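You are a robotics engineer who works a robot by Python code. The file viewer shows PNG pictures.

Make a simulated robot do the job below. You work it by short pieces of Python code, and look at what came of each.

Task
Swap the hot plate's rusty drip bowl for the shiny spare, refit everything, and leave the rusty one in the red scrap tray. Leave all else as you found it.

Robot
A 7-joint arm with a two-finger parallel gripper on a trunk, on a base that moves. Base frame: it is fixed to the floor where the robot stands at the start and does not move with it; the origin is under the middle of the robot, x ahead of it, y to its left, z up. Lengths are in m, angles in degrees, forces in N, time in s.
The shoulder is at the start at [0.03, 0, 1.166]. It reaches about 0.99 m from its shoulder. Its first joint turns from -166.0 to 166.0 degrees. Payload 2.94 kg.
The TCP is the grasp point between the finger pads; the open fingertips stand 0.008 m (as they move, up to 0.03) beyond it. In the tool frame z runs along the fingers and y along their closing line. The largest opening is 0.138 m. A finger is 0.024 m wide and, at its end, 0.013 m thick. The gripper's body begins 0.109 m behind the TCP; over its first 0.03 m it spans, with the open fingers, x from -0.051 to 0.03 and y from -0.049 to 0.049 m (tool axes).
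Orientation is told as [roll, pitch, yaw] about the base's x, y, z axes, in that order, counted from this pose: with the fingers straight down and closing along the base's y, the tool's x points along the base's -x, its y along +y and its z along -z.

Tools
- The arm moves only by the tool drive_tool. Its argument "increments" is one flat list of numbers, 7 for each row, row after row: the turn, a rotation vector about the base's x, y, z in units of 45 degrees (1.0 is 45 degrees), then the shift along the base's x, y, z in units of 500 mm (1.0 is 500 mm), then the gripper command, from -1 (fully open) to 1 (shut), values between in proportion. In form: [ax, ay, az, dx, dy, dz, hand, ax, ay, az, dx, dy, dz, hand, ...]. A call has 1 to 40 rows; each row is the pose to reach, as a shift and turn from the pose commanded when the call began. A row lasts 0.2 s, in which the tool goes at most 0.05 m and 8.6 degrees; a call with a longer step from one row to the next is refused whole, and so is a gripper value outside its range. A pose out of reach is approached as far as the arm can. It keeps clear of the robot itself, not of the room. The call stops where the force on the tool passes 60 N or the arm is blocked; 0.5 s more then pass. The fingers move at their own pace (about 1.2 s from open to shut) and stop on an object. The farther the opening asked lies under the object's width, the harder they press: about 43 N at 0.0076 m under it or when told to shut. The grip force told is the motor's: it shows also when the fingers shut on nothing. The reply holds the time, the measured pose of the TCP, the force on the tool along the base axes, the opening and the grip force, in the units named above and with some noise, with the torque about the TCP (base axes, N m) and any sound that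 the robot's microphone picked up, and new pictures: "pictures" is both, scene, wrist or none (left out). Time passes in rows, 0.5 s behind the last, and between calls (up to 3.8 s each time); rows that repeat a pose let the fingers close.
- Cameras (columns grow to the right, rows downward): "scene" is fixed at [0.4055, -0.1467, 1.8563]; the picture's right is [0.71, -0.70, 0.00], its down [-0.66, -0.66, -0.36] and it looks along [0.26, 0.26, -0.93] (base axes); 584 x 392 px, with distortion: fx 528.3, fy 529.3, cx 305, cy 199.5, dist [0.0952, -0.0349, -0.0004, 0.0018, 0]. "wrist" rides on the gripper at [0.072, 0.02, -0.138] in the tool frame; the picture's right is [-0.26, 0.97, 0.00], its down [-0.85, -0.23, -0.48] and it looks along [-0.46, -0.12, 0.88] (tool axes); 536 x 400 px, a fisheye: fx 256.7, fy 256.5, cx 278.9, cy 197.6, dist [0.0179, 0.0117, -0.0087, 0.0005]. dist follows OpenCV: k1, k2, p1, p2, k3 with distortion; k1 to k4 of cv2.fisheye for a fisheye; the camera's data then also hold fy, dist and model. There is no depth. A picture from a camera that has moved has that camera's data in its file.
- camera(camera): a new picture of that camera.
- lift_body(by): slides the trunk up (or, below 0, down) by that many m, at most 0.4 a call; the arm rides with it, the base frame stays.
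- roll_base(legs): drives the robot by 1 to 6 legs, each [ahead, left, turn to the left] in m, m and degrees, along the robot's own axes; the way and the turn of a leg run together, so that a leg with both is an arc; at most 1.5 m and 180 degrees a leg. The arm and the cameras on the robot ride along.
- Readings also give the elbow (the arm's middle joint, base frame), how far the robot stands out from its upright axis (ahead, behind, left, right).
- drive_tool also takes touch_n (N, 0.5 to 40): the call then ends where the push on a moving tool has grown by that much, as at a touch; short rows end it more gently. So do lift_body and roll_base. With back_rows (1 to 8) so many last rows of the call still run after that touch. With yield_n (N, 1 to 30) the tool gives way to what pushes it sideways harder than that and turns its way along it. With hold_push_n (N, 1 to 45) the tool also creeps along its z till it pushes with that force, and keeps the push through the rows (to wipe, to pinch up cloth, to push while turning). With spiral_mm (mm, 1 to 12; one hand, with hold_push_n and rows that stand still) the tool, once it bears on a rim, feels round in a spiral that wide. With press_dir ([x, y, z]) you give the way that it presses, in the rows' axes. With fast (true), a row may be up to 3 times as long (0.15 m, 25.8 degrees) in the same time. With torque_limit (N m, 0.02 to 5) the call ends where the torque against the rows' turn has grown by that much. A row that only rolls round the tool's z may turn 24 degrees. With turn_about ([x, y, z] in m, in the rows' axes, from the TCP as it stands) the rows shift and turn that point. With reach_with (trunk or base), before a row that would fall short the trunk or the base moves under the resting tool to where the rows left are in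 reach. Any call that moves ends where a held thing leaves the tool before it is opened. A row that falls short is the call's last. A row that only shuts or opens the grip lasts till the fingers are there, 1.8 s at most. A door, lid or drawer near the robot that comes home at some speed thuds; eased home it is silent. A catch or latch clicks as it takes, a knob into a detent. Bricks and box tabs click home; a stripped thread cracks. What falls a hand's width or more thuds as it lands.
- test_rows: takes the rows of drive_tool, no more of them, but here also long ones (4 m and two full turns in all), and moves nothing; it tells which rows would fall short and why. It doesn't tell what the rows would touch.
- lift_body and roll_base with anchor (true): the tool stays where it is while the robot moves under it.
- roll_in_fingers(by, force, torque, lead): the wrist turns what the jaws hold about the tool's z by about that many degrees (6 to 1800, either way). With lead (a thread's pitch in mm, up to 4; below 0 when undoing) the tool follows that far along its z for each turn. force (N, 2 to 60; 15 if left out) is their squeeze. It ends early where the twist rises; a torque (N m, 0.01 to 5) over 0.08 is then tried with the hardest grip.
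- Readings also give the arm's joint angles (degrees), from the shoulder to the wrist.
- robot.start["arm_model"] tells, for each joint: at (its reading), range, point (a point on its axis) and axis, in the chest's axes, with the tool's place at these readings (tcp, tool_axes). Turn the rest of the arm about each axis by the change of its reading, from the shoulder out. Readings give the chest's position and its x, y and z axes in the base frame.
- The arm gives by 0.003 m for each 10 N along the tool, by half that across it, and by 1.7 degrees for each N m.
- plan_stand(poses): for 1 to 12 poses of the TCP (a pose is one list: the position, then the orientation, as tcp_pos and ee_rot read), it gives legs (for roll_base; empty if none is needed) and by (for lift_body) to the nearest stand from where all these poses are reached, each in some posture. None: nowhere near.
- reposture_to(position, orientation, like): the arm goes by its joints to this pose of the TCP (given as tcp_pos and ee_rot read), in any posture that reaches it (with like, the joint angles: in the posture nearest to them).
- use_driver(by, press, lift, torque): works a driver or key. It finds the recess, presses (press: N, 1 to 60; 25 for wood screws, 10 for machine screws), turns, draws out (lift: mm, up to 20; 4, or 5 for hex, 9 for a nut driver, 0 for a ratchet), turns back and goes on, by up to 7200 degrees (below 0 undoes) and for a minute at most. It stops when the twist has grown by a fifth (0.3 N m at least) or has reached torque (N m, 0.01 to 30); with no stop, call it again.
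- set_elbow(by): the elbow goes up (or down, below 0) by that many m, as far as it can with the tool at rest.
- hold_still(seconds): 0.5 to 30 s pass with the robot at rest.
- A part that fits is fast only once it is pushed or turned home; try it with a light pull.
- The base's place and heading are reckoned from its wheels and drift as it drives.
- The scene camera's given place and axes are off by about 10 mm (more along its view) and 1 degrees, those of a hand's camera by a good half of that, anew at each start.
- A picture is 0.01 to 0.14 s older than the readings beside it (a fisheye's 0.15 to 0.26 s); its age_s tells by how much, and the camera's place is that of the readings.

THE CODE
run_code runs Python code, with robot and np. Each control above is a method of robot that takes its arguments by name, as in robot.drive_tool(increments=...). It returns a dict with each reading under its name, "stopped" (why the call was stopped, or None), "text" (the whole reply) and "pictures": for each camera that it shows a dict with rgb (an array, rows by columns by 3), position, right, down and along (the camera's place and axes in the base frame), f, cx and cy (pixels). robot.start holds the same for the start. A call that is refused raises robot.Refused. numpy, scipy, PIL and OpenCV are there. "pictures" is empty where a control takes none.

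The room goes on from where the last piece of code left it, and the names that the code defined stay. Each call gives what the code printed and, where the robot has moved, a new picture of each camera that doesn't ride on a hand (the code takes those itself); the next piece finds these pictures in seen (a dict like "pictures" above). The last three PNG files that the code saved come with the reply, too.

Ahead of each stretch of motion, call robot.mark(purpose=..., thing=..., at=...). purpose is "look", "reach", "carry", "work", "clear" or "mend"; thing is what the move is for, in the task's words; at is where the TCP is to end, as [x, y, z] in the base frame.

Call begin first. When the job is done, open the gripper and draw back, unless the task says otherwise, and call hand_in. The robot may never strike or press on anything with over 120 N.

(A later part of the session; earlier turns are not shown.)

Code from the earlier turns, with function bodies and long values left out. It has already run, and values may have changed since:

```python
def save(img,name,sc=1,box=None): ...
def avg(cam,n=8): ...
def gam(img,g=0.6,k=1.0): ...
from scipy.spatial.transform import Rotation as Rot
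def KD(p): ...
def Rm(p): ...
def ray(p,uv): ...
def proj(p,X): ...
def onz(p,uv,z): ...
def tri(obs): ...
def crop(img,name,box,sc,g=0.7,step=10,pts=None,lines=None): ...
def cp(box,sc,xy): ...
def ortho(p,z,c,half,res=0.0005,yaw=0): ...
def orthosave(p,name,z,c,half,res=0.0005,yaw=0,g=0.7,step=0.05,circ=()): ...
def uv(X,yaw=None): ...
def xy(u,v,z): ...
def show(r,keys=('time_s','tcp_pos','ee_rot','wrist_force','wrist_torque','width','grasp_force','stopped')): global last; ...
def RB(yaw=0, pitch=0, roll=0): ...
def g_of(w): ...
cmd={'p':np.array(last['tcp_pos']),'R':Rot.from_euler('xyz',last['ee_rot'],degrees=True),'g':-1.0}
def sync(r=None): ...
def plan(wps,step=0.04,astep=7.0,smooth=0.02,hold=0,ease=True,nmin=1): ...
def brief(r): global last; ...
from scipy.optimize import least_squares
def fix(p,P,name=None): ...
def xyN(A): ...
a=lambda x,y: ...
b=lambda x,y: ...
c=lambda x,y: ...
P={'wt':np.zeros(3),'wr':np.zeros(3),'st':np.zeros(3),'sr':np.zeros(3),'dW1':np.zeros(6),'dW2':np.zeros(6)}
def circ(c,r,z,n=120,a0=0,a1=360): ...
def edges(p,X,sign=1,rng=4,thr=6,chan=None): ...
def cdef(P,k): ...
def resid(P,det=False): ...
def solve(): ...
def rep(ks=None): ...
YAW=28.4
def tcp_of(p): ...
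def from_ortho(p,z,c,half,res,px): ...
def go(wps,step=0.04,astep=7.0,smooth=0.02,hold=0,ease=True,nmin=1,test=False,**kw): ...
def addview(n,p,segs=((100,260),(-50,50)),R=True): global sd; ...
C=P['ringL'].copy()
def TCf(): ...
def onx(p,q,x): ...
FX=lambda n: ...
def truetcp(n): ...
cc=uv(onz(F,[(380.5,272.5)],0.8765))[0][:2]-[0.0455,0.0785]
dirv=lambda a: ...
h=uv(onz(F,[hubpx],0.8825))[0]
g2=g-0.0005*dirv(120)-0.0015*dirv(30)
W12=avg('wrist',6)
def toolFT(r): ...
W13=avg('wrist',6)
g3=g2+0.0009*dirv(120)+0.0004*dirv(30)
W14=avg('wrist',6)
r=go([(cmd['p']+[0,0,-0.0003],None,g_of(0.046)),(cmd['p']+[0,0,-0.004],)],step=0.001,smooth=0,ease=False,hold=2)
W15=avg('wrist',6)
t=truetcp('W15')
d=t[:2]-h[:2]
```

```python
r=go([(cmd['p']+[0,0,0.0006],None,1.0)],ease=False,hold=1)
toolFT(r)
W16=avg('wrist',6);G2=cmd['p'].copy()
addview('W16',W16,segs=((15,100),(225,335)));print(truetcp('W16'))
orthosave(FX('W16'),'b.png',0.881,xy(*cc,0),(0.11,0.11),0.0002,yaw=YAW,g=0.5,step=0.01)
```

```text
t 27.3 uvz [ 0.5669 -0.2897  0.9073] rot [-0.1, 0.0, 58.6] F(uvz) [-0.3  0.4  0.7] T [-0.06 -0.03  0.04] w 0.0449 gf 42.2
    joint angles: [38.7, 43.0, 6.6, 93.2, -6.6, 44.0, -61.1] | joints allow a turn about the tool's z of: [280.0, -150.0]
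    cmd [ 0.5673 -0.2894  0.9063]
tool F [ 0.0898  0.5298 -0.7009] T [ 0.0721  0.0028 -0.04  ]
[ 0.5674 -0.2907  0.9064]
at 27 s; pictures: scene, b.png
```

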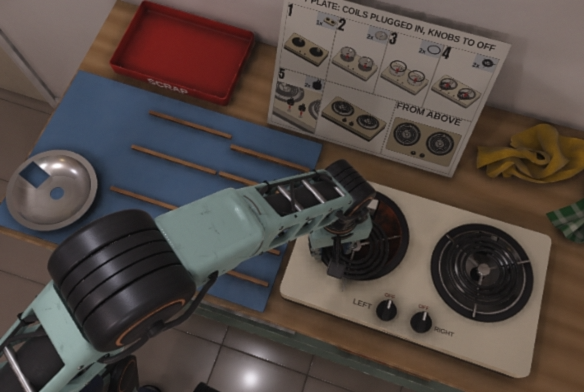

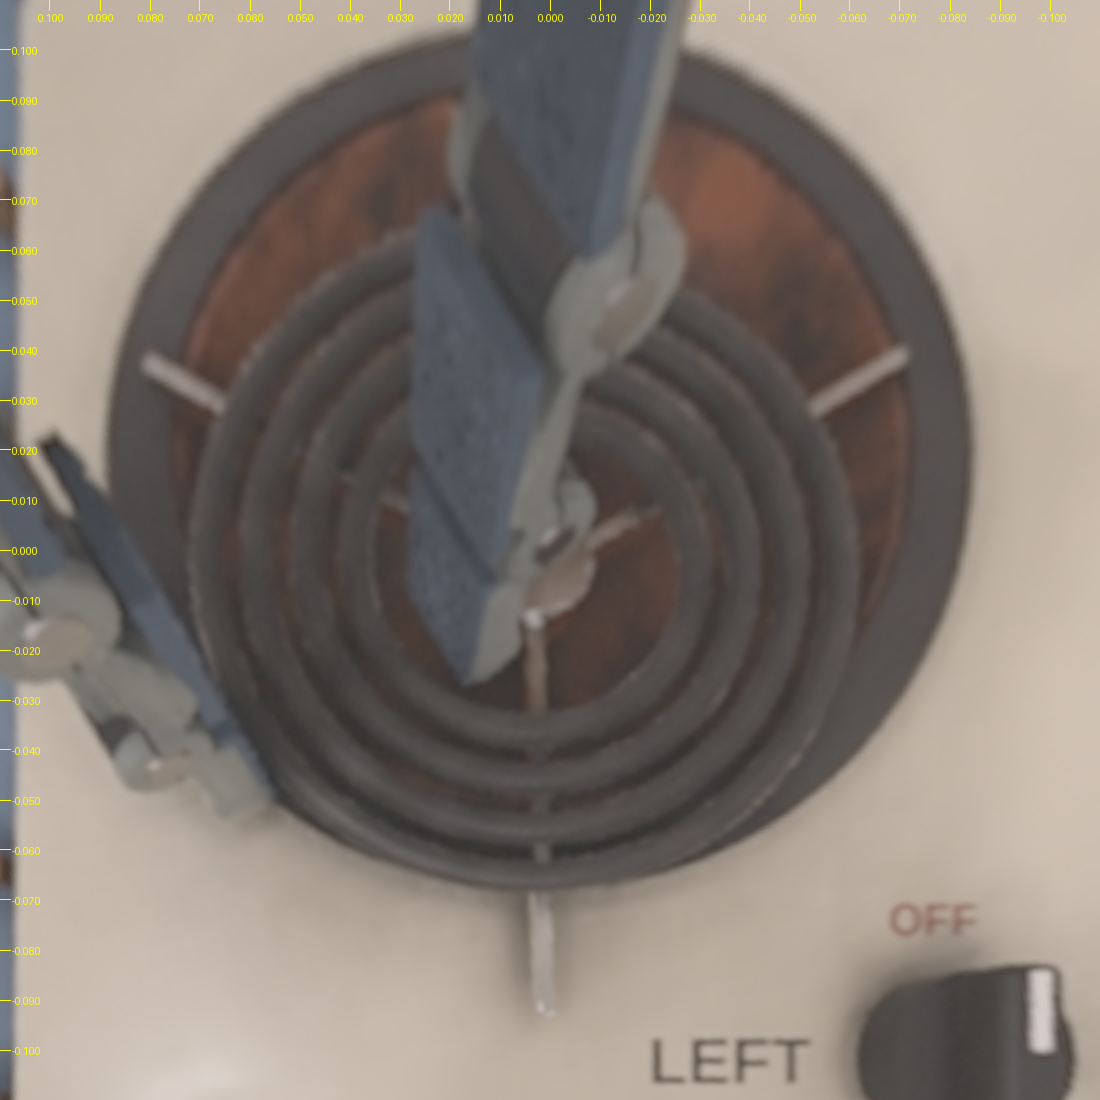

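```python
robot.mark(purpose='carry',thing='left coil, to the rails on the mat',at=xy(0.502,-0.058,0.853).tolist())
r=go([(cmd['p']+xy(-0.002,0,0.036),)],step=0.006,touch_n=7);toolFT(r)
W17=avg('wrist',6)
save(gam(np.concatenate([W16['f32'][50:320,90:350],W17['f32'][50:320,90:350]],1),0.55),'a.png',3)
S=avg('scene',6);crop(S['f32'],'c.png',(290,170,430,310),7,g=0.55)
```

```text
t 29.4 uvz [ 0.563  -0.2903  0.9431] rot [0.2, 0.0, 58.3] F(uvz) [ 0.1  0.  -2.4] T [0.06 0.03 0.02] w 0.0449 gf 43.0
    joint angles: [39.3, 39.3, 7.1, 93.0, -6.0, 48.2, -61.7] | joints allow a turn about the tool's z of: [280.0, -150.0]
    cmd [ 0.5653 -0.2894  0.9423]
tool F [-0.1376 -0.0409  2.3999] T [-0.0721 -0.0024 -0.02  ]
at 29 s; pictures: scene, a.png, c.png
```

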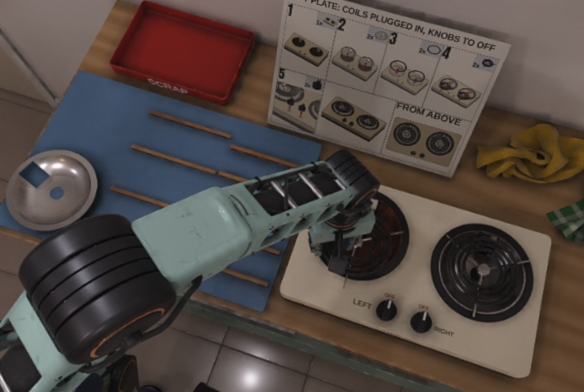

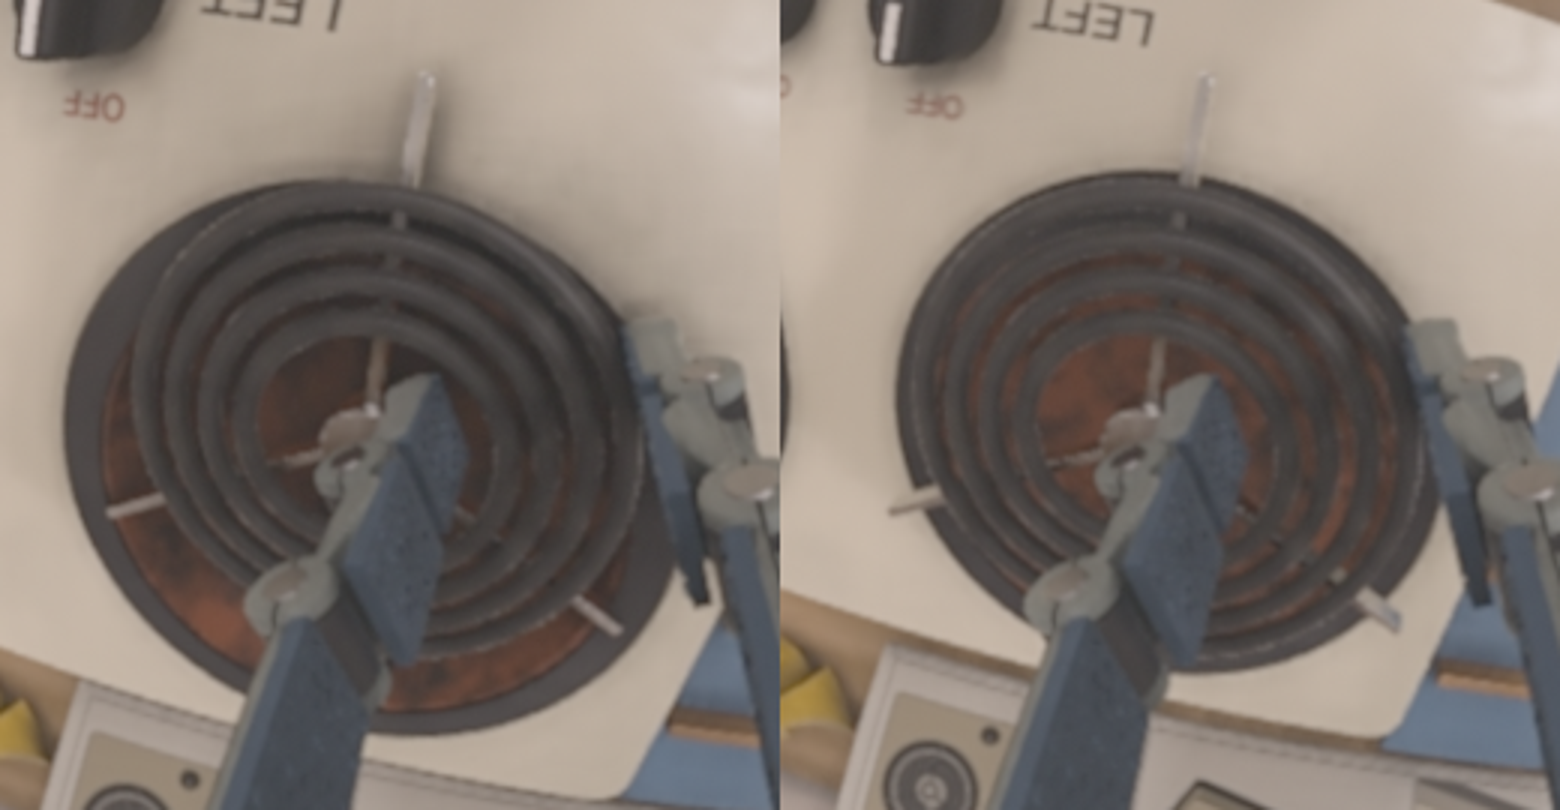

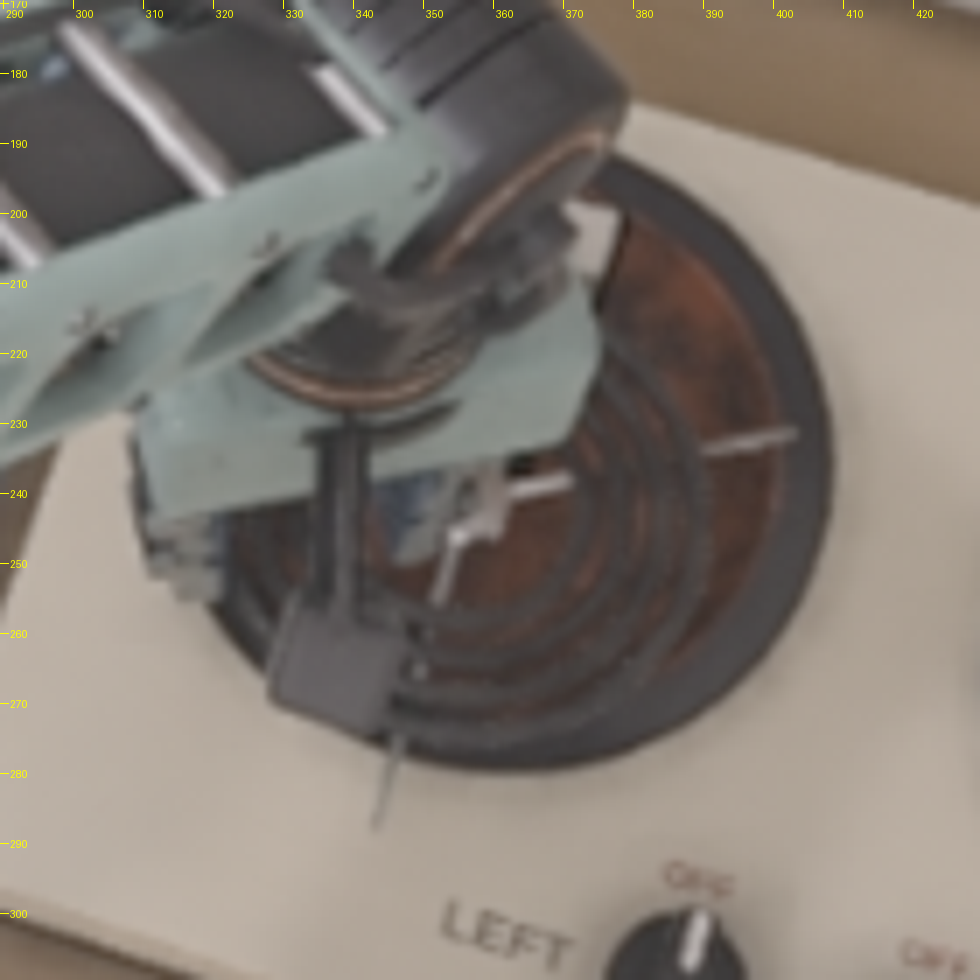

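```python
gp=np.array([0.524-0.0235,-0.098+0.0407])
r=go([(xy(0.535,-0.18,0.952),),(xy(*gp,0.935),),(xy(*gp,0.863),)],step=0.035,smooth=0.018)
W18=avg('wrist',4)
save(gam(W18['f32'],0.6),'a.png',2.5)
orthosave(fix(W18,P),'b.png',0.83,xy(0.524,-0.098,0),(0.11,0.11),0.0002,yaw=YAW,g=0.5,step=0.01)
```

```text
t 32.0 uvz [ 0.4996 -0.0578  0.8652] rot [0.2, 0.0, 58.3] F(uvz) [ 0.7  0.4 -2.2] T [0.02 0.04 0.  ] w 0.0449 gf 43.2
    joint angles: [16.5, 32.8, 6.3, 126.6, -9.3, 21.2, -34.4] | joints allow a turn about the tool's z of: [270.0, -190.0]
    cmd [ 0.5005 -0.0573  0.863 ]
at 32 s; pictures: scene, a.png, b.png
```

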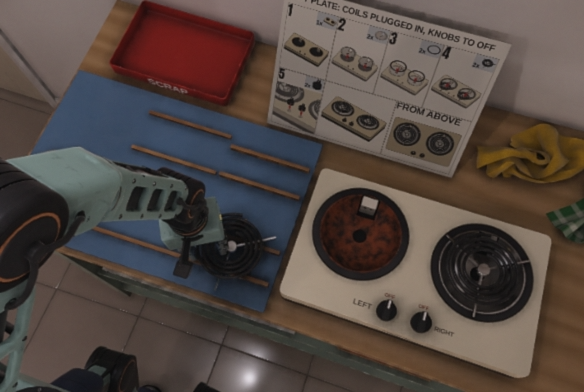

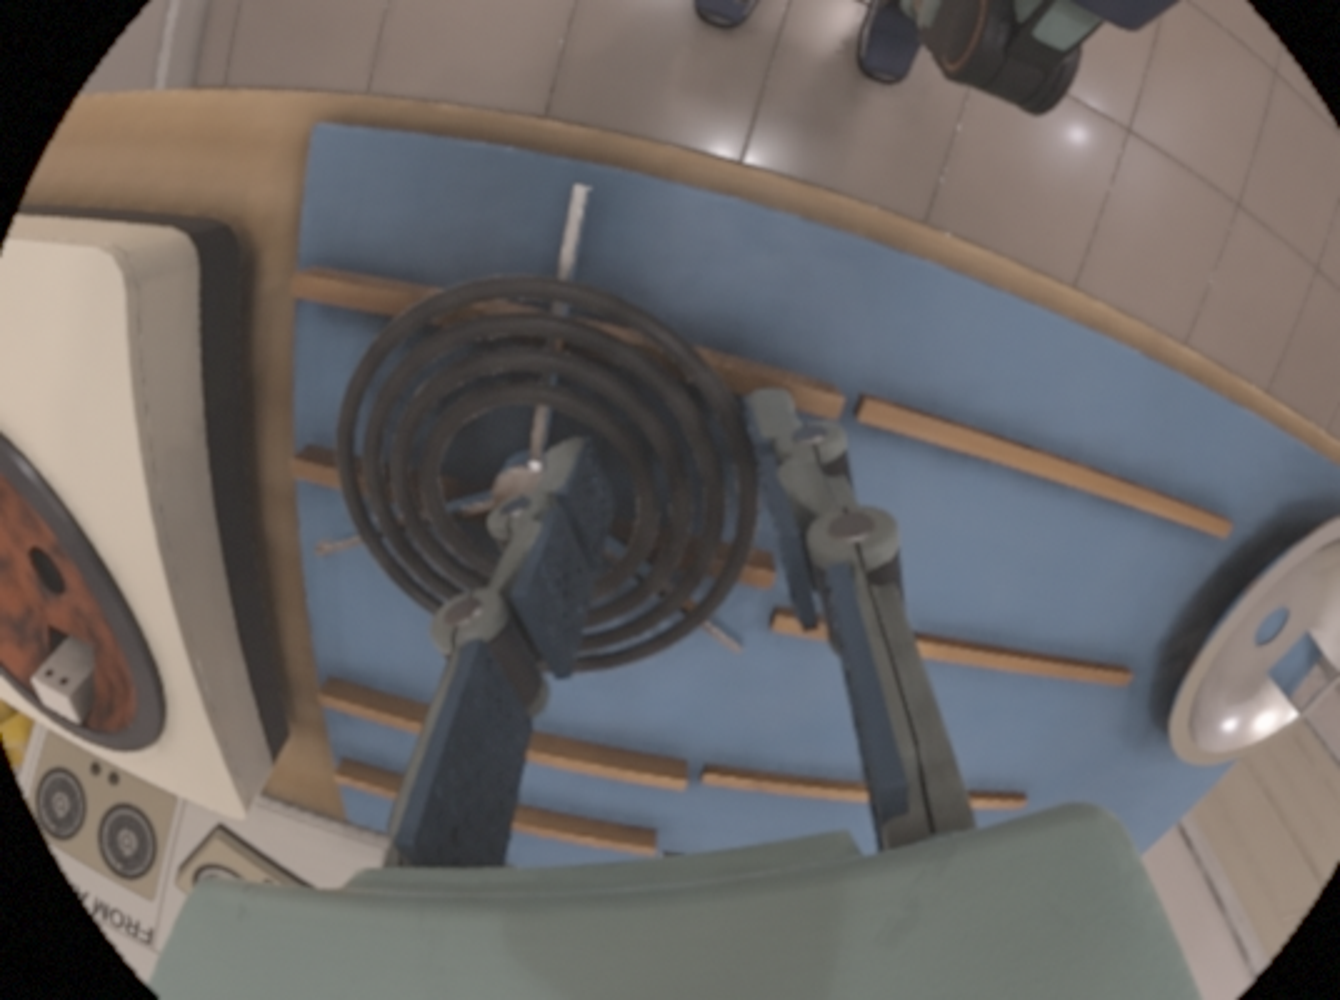

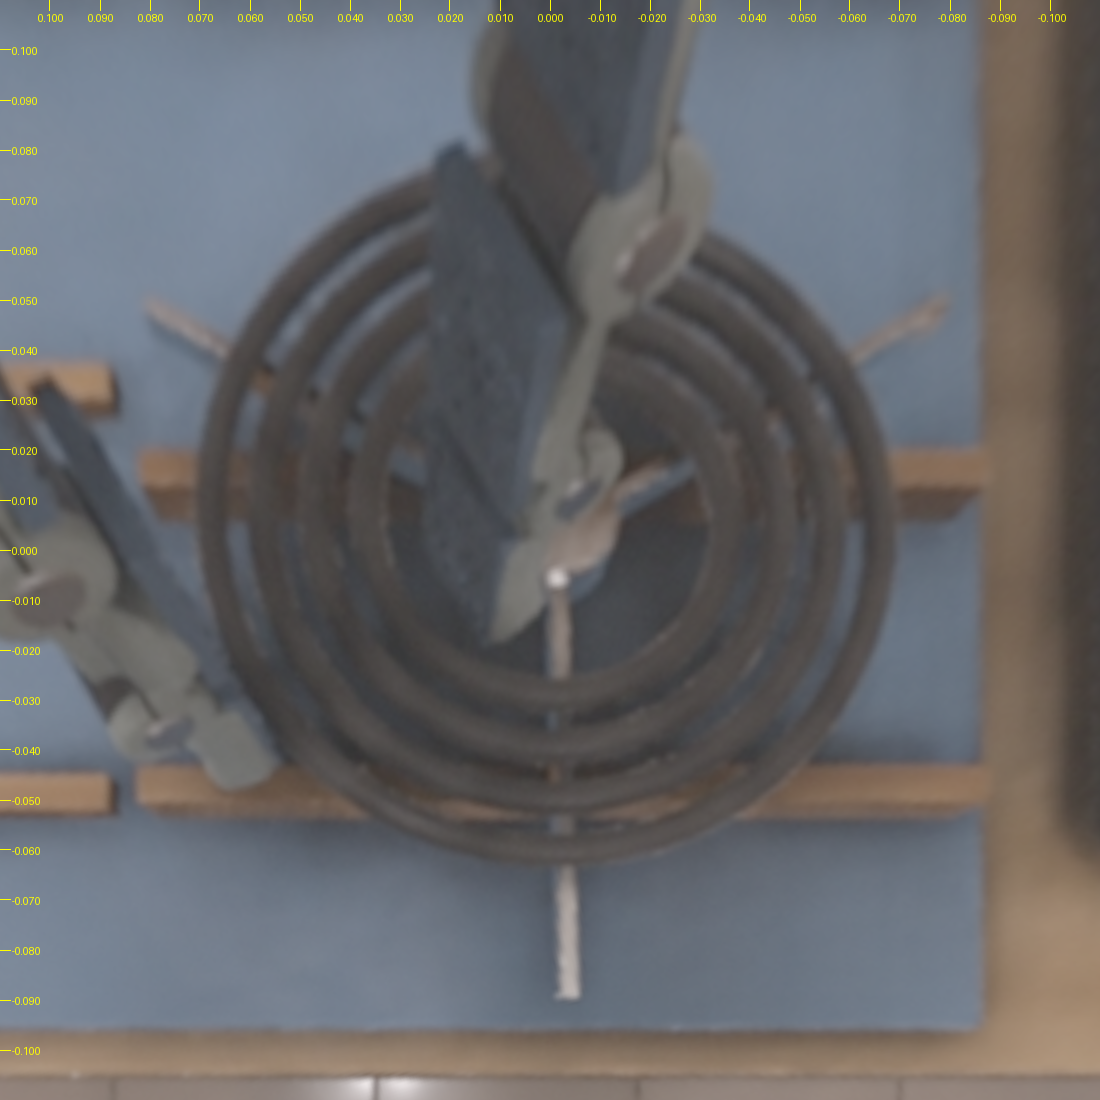

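```python
r=go([(xy(*gp,0.847),)],step=0.003,ease=False,touch_n=4);toolFT(r)
W19=avg('wrist',6)
save(gam(np.concatenate([W18['f32'][50:320,90:350],W19['f32'][50:320,90:350]],1),0.55),'a.png',3)
S2=avg('scene',12)
orthosave(fix(S2,P),'b.png',0.87,xy(*C,0),(0.105,0.105),0.0002,yaw=YAW,g=0.55,step=0.01)
crop(W18['f32'],'c.png',(0,160,100,320),7,g=0.6)
```

```text
t 33.5 uvz [ 0.5011 -0.0572  0.8557] rot [-0.2, -0.2, 58.2] F(uvz) [ 0.6  0.6 -0.8] T [-0.09 -0.06  0.  ] w 0.0449 gf 42.7
    joint angles: [15.5, 33.9, 5.5, 126.8, -9.7, 19.4, -33.5] | joints allow a turn about the tool's z of: [270.0, -190.0] | stopped in row 5: the force on the tool changed by as much as was asked; the commanded pose now lies on the row's line, as far along as the tool got
    cmd [ 0.5005 -0.0573  0.8557]
tool F [-0.7825  0.2544  0.8019] T [ 0.1028 -0.0049 -0.0003]
at 34 s; pictures: scene, a.png, b.png, c.png
```

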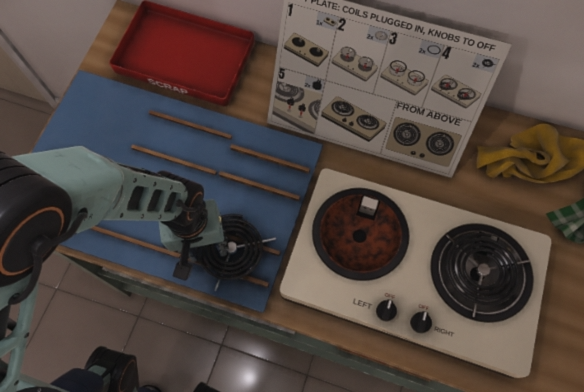

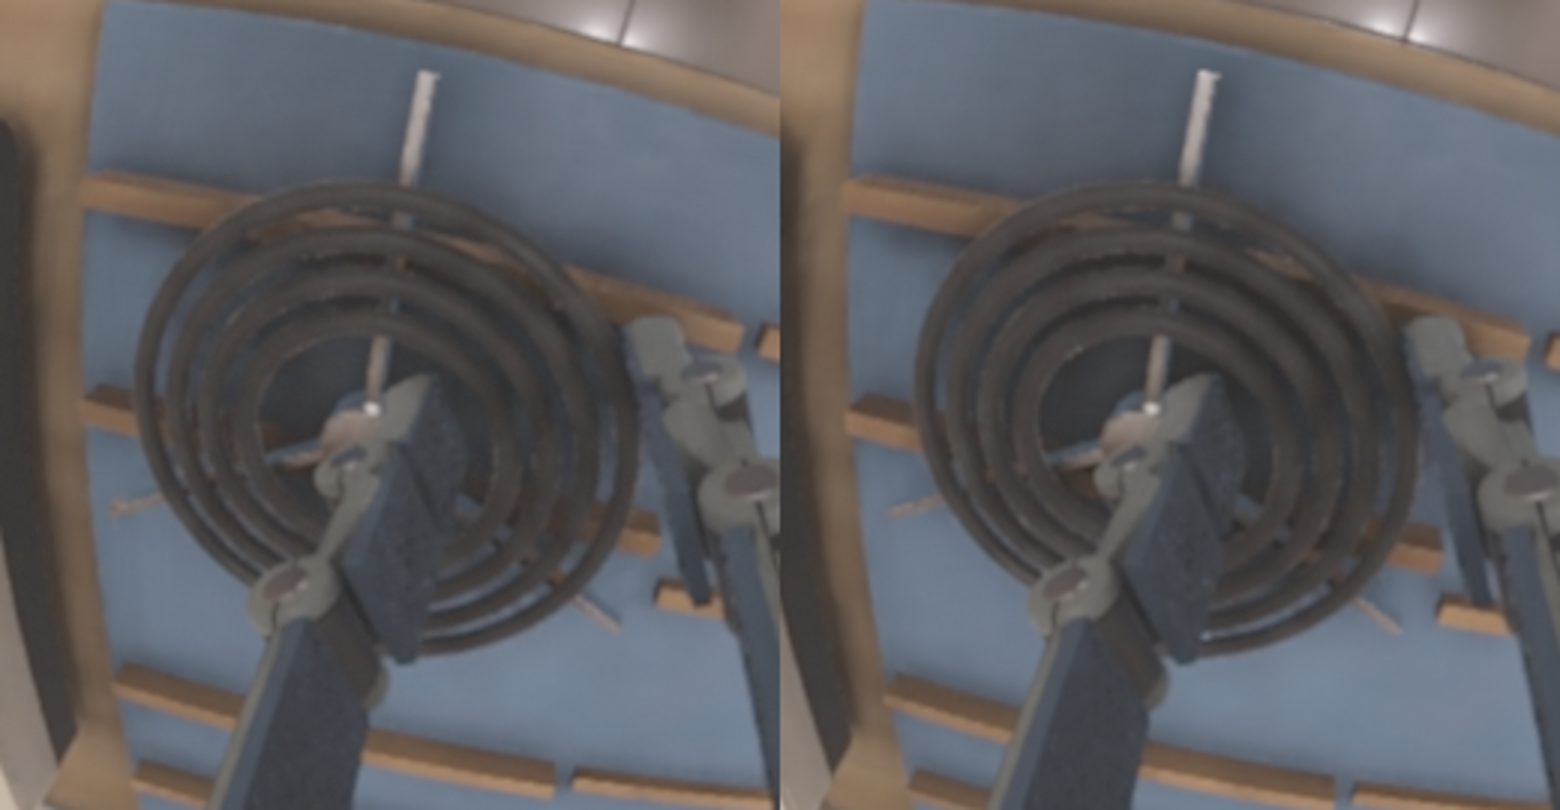

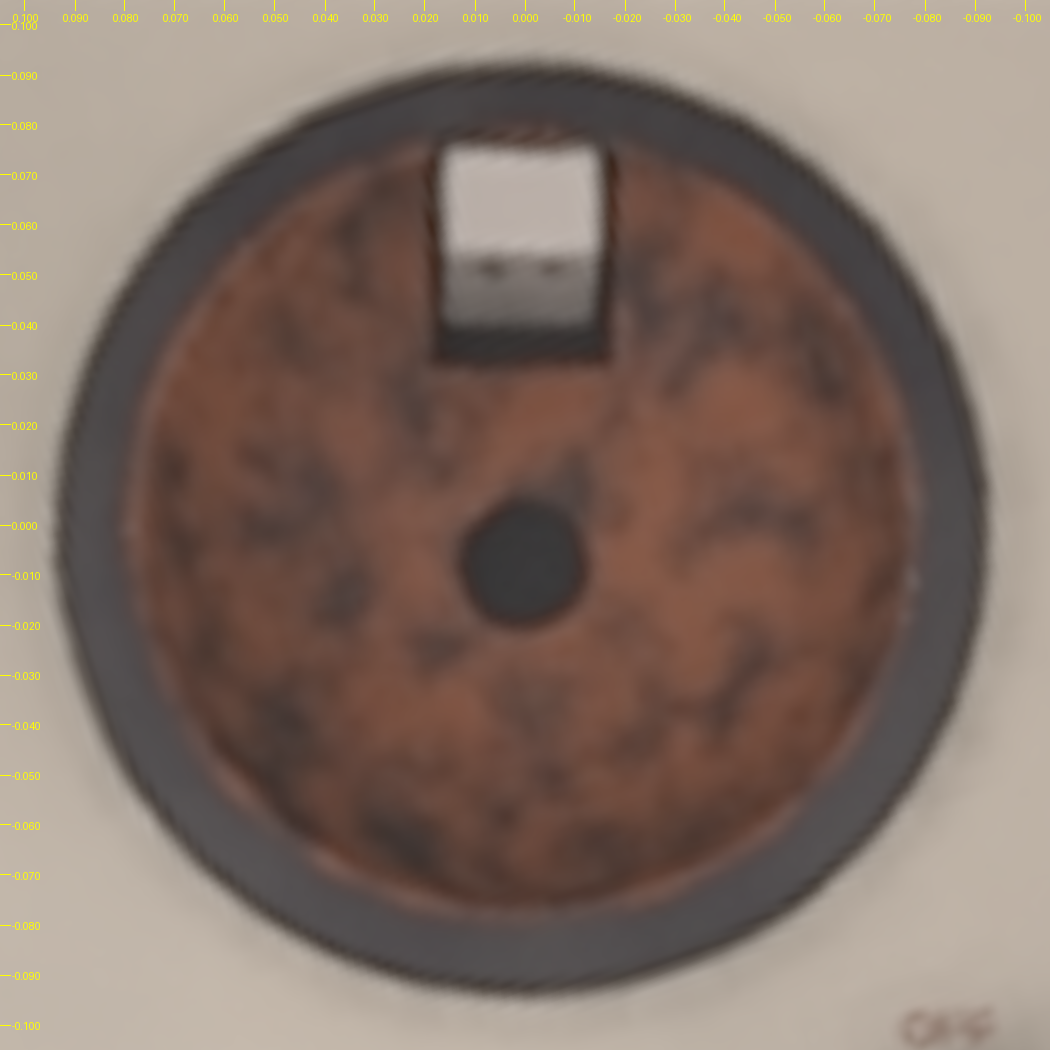

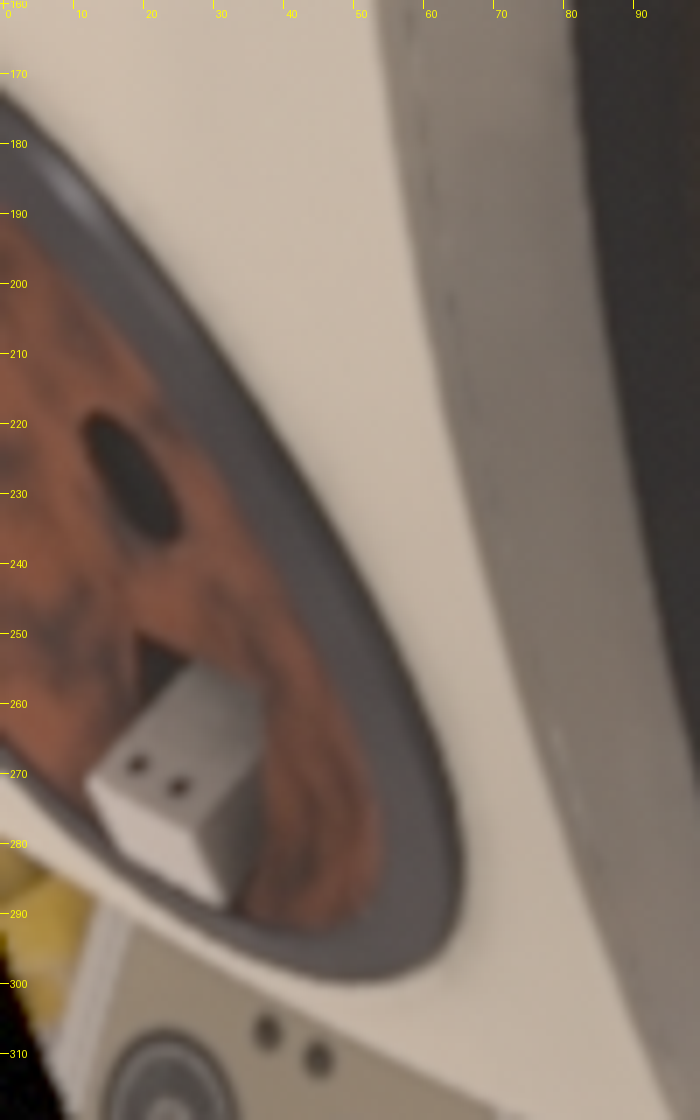

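```python
gr=gp+0.0018*dirv(120)
robot.mark(purpose='clear',thing='left coil',at=xy(*gr,0.875).tolist())
r=go([(xy(*gp,0.8545),),(xy(*gr,0.8545),None,g_of(0.0505)),(xy(*gr,0.856),),(xy(*gr,0.873),)],step=0.0022,smooth=0,ease=False);toolFT(r)
W20=avg('wrist',6)
save(gam(np.concatenate([W19['f32'][50:320,90:350],W20['f32'][50:320,90:350]],1),0.55),'a.png',3)
orthosave(fix(W20,P),'b.png',0.829,xy(0.524,-0.098,0),(0.11,0.11),0.0002,yaw=YAW,g=0.5,step=0.01)
```

```text
t 35.8 uvz [ 0.4982 -0.0548  0.871 ] rot [0.2, 0.0, 58.2] F(uvz) [-1.1  1.5 -1.7] T [ 0.1   0.04 -0.02] w 0.051 gf 0.2
    joint angles: [16.5, 31.3, 6.6, 127.1, -9.0, 22.1, -34.3] | joints allow a turn about the tool's z of: [270.0, -190.0]
    cmd [ 0.4996 -0.0557  0.873 ]
tool F [0.2159 1.8604 1.7065] T [-0.1049 -0.0174  0.0199]
at 36 s; pictures: scene, a.png, b.png
```

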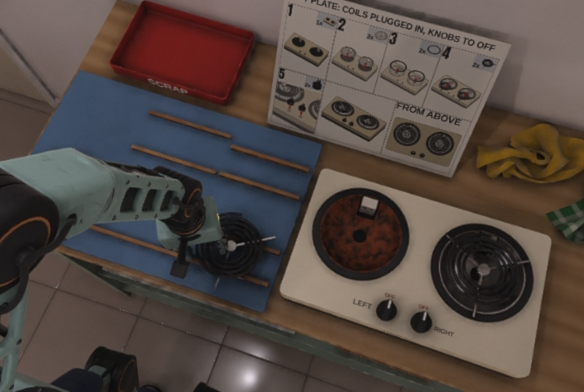

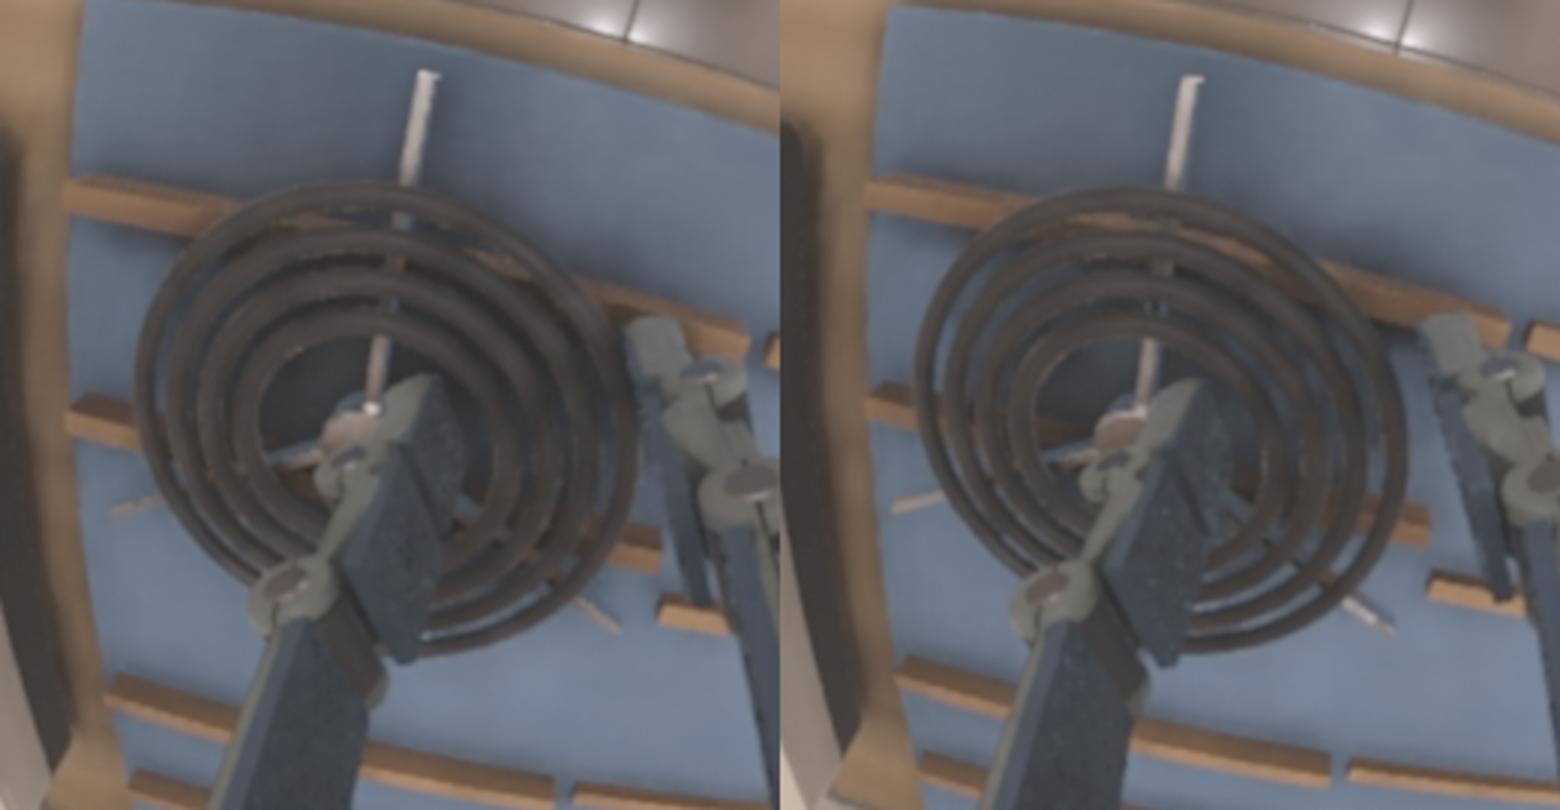

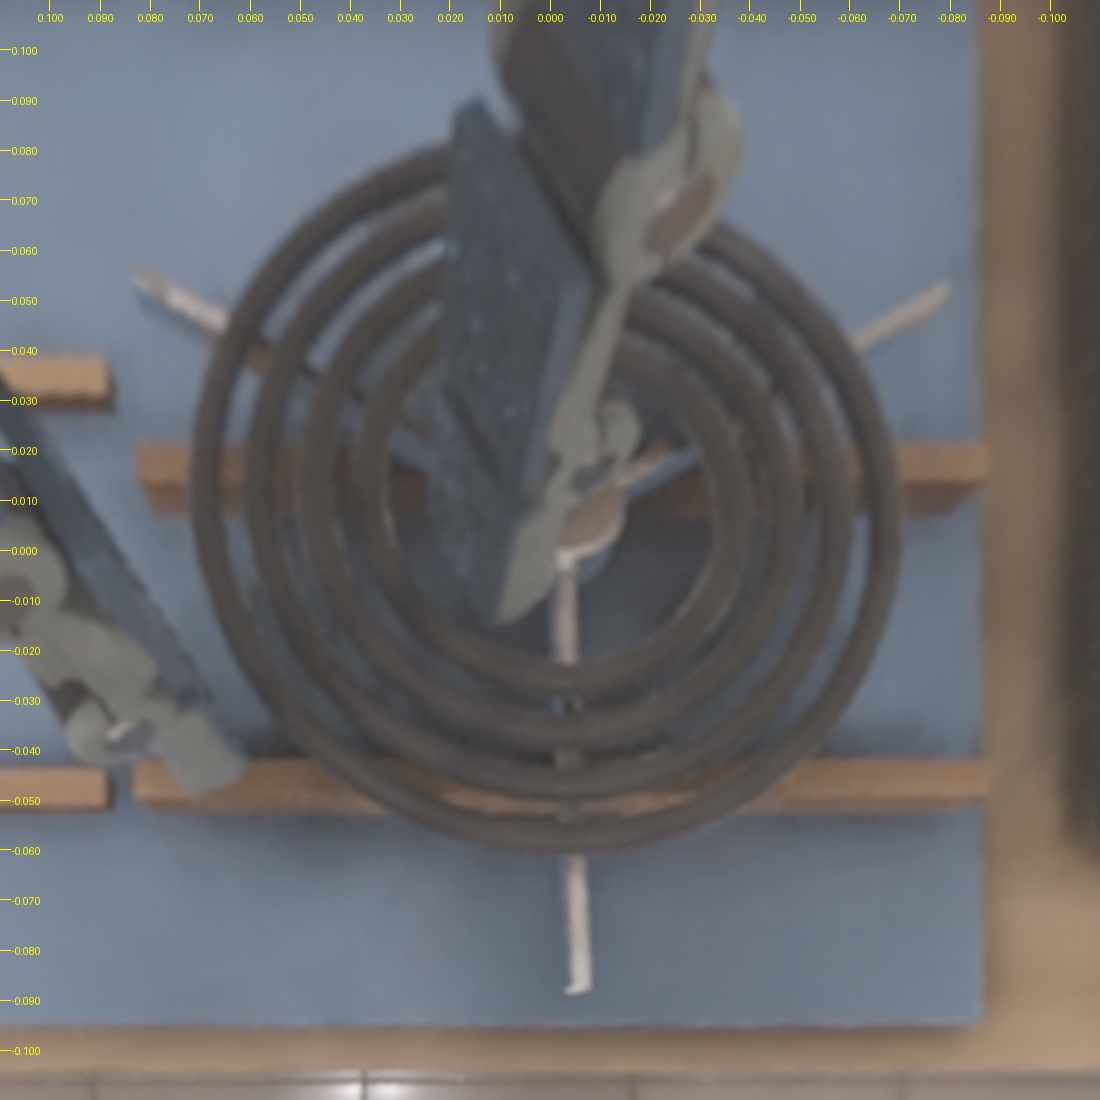

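```python
def tipout(p0,yaw,d=0.0075,amax=33,lift=0.014):
    wps=[];f=xy(*dirv(yaw),0);zt=p0[2]-0.030
    for a in np.linspace(0,amax,8)[1:]:
        t=np.radians(a);xa=(0.012/np.cos(t)-d*np.tan(t)) if 0.024*np.sin(t)<d else d*(1/np.tan(t)-np.tan(t))/2
        R=RB(yaw,a);A=np.r_[p0[:2],zt]+f*xa
        wps.append((A-R.apply([0.012,0,-0.030]),R))
    wps.append((wps[-1][0]+[0,0,lift]-f*0.004,R));return wps
pp=xy(*gr,0.8545)
robot.mark(purpose='mend',thing='left coil: free it from the finger',at=tipout(pp,30)[-1][0].tolist())
go([(pp,)]+tipout(pp,30),step=0.005,astep=4,smooth=0,test=True)
r=go([(pp,)]+tipout(pp,30),step=0.005,astep=4,smooth=0);toolFT(r)
W21=avg('wrist',6)
save(gam(W21['f32'],0.6),'a.png',2.5)
orthosave(fix(W21,P),'b.png',0.829,xy(0.524,-0.098,0),(0.11,0.11),0.0002,yaw=YAW,g=0.5,step=0.01)
```

```text
17 every row is in reach
t 39.6 uvz [ 0.5038 -0.0546  0.8683] rot [0.4, 32.6, 58.4] F(uvz) [-0.8  0.8 -1.5] T [0.12 0.01 0.01] w 0.051 gf 0.1
    joint angles: [-3.8, 48.2, -3.5, 100.8, -15.2, 60.7, -20.0] | joints allow a turn about the tool's z of: [250.0, -190.0]
    cmd [ 0.5045 -0.0529  0.8702]
tool F [-0.5378  1.084   1.4442] T [-0.089  -0.048  -0.0691]
at 40 s; pictures: scene, a.png, b.png
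```

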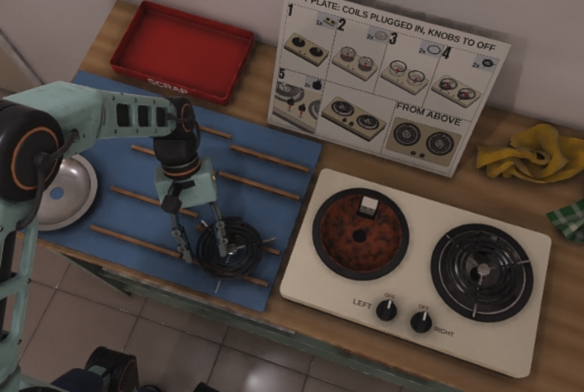

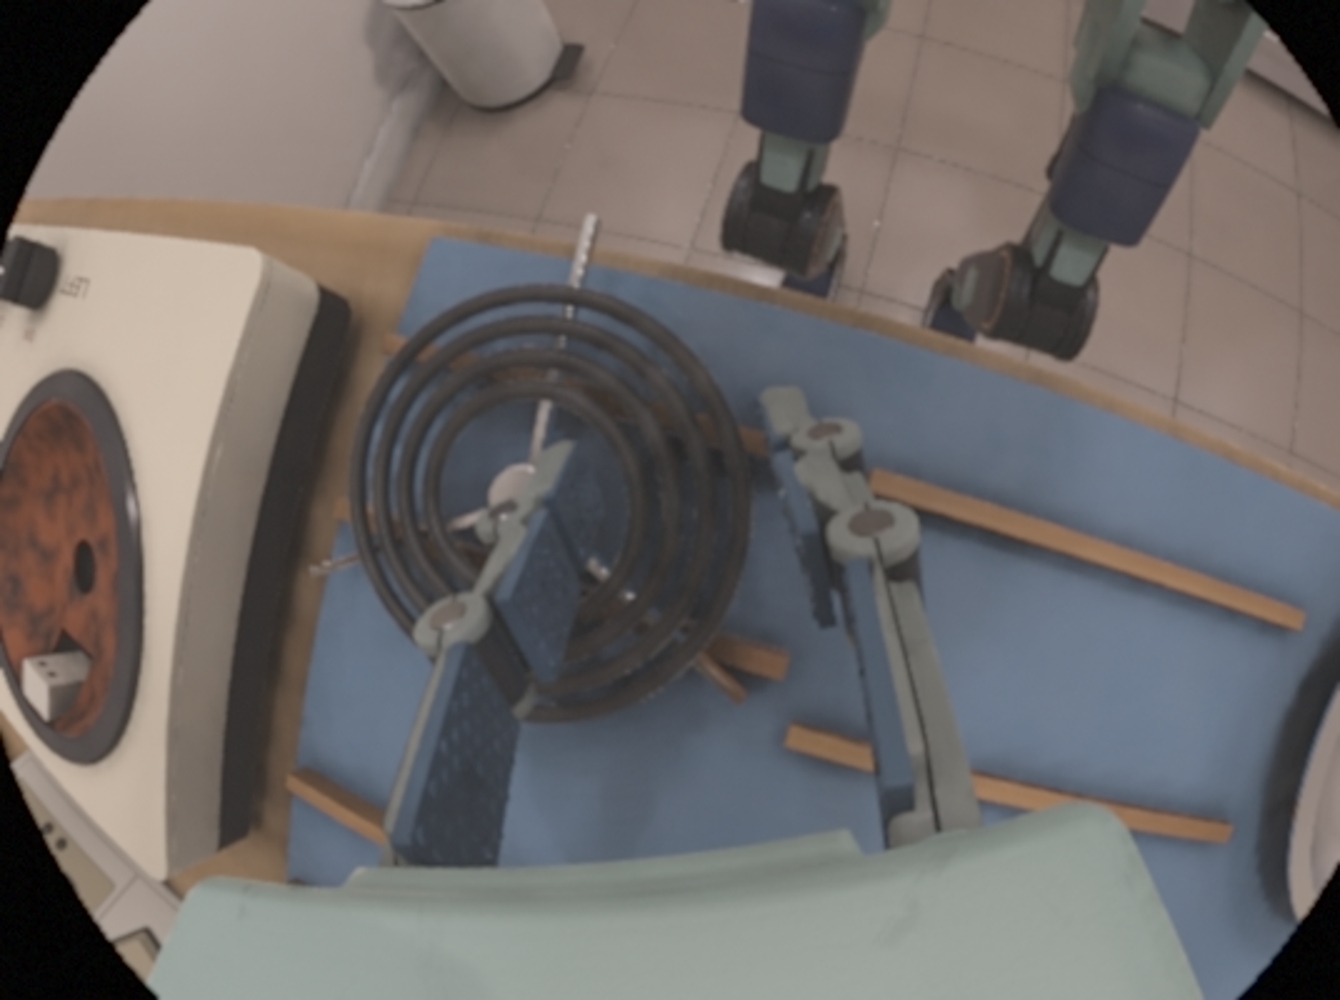

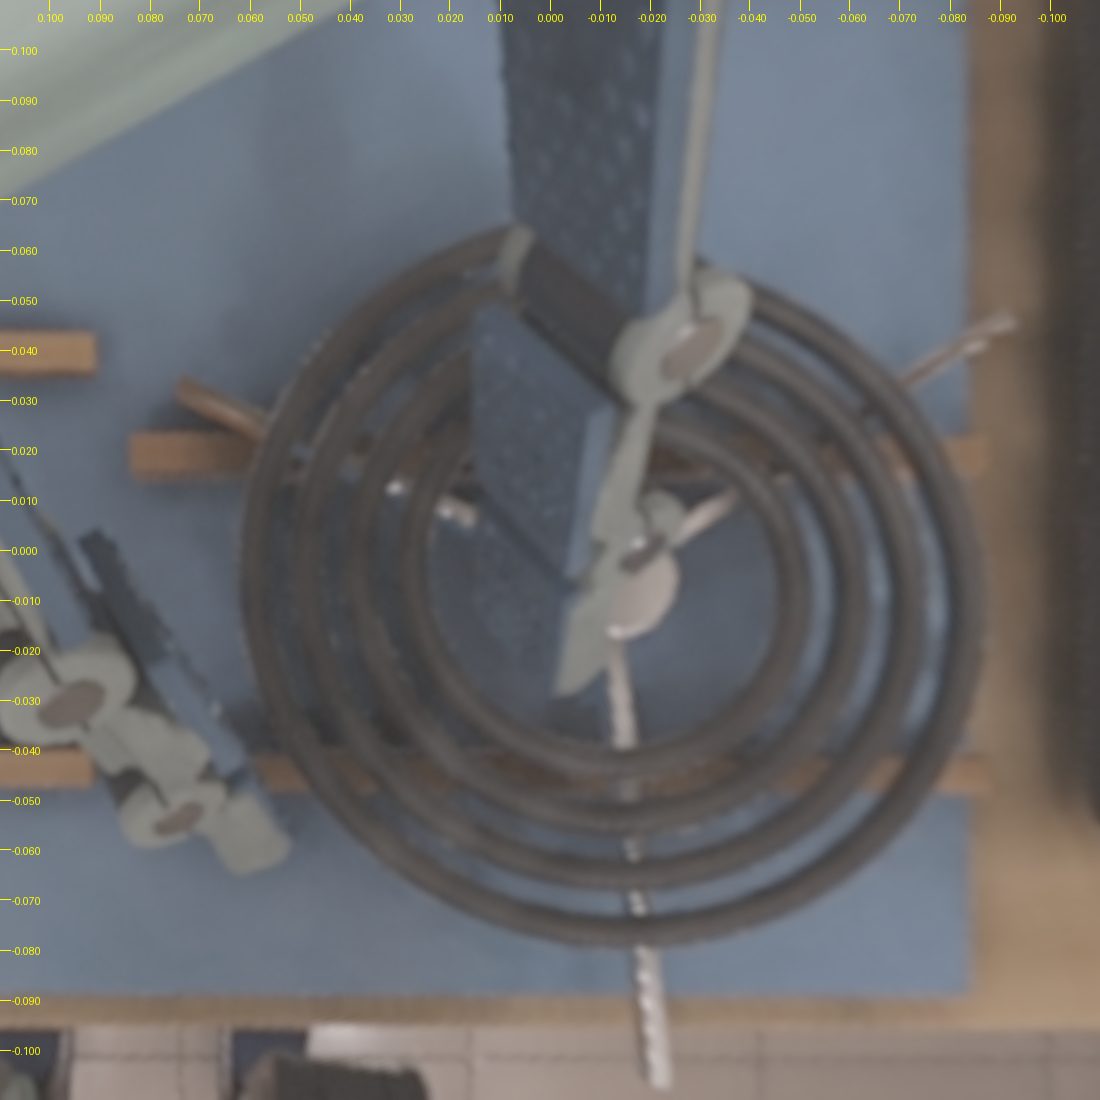

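```python
CM={'front':[-0.0907,0,0],'left':[0.04535,0.07855,0],'right':[0.04535,-0.07855,0],'hub':[0,0,0.0055]}  # origin: axis at the arms' top (0.877 when seated)
def spiral(th,off):  # th: deg, ccw from rear; outer turn runs th=360..0
    r=0.0682-0.0098*th/360+off;t=np.radians(th);return np.c_[r*np.cos(t),r*np.sin(t),np.full(len(th),0.004)]
def coilpose(F,obs,x0,edge=None):
    def X(x,M): return xyN(Rot.from_rotvec(x[3:]).apply(M)+x[:3])
    E=None
    def f(x):
        r=np.concatenate([(proj(F,X(x,[CM[k]]))[0]-q)/0.7 for k,q in obs.items()])
        if E is not None:
            Q=proj(F,X(x,spiral(np.linspace(0,359,3000),0.0036)));d=np.linalg.norm(E[:,None]-Q[None],axis=2);i=np.clip(d.argmin(1),1,len(Q)-2)
            t=Q[i+1]-Q[i-1];t/=np.linalg.norm(t,axis=1,keepdims=True);e=E-Q[i];r=np.r_[r,(e[:,0]*t[:,1]-e[:,1]*t[:,0])/1.0]
        return r
    s=least_squares(f,x0,x_scale=[.01]*3+[.1]*3,loss='soft_l1')
    if edge:
        for rng in(3,1.5):
            E=edges(F,X(s.x,spiral(np.linspace(*edge,60),0.0036)),1,rng,4);s=least_squares(f,s.x,x_scale=[.01]*3+[.1]*3,loss='soft_l1')
    print('coil',s.x[:3],np.degrees(s.x[3:]),'rms',np.sqrt(np.mean(s.fun**2)),'sd',np.sqrt(np.diag(np.linalg.pinv(s.jac.T@s.jac))));return s.x
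def intool(p,x,w):
    t,e=tcp_of(p);Rh=Rot.from_euler('xyz',e,degrees=True)
    for nm,y in(('pad',-w/2),('back',-w/2-0.013)):
        for xx in(0.012,-0.012):
            q=Rot.from_rotvec(x[3:]).inv().apply(uv(t+Rh.apply([xx,y,-0.03]))[0]-x[:3]);print(nm,xx,'rad %.4f tang %.4f z %.4f'%(q[:2]@dirv(120),q[:2]@dirv(30),q[2]))
    print('hand in coil',(Rot.from_rotvec(x[3:]).inv()*Rot.from_euler('z',-YAW,degrees=True)*Rh).as_euler('xyz',degrees=True))
for W,z,o,w in((W18,0.83,{'front':(567,998),'left':(145,304),'right':(948,297)},0.0449),(W20,0.829,{'front':(579,993),'left':(132,276),'right':(949,286)},0.051),(W21,0.829,{'front':(660,1088),'left':(179,385),'right':(1015,317)},0.051)):
    F=fix(W,P);ob={k:from_ortho(F,z,xy(0.524,-0.098,0),(.11,.11),0.0002,q) for k,q in o.items()}
    x=coilpose(F,ob,[0.524,-0.098,0.835,0,0,0],(60,320));intool(W,x,w)
S=avg('scene',8);crop(S['f32'],'c.png',(165,195,290,305),9,g=0.55)
```

```text
coil [ 0.5257 -0.0987  0.8341] [0.7258 0.6314 1.2122] rms 0.4617177941630468 sd [0.0002 0.0002 0.0005 0.0069 0.0114 0.0045]
pad 0.012 rad 0.0241 tang 0.0109 z 0.0011
pad -0.012 rad 0.0246 tang -0.0131 z 0.0010
back 0.012 rad 0.0111 tang 0.0106 z 0.0012
back -0.012 rad 0.0116 tang -0.0134 z 0.0012
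hand in coil [-0.7614 -0.1386 28.6832]
coil [ 0.5266 -0.0988  0.8374] [2.9195 1.834  1.7834] rms 0.5113356193621078 sd [0.0002 0.0002 0.0005 0.0066 0.0101 0.0046]
pad 0.012 rad 0.0238 tang 0.0108 z 0.0015
pad -0.012 rad 0.0246 tang -0.0132 z 0.0014
back 0.012 rad 0.0108 tang 0.0103 z 0.0022
back -0.012 rad 0.0116 tang -0.0136 z 0.0022
hand in coil [-3.2631 -0.1105 28.0178]
coil [ 0.5169 -0.105   0.8396] [-4.2972  6.3013  3.2738] rms 0.36835934305917456 sd [0.0003 0.0003 0.0005 0.0118 0.0141 0.0051]
pad 0.012 rad 0.0235 tang 0.0098 z -0.0010
pad -0.012 rad 0.0246 tang -0.0119 z 0.0092
back 0.012 rad 0.0105 tang 0.0090 z -0.0012
back -0.012 rad 0.0117 tang -0.0127 z 0.0089
hand in coil [ 1.2214 25.0662 27.06  ]
at 40 s; pictures: c.png
```

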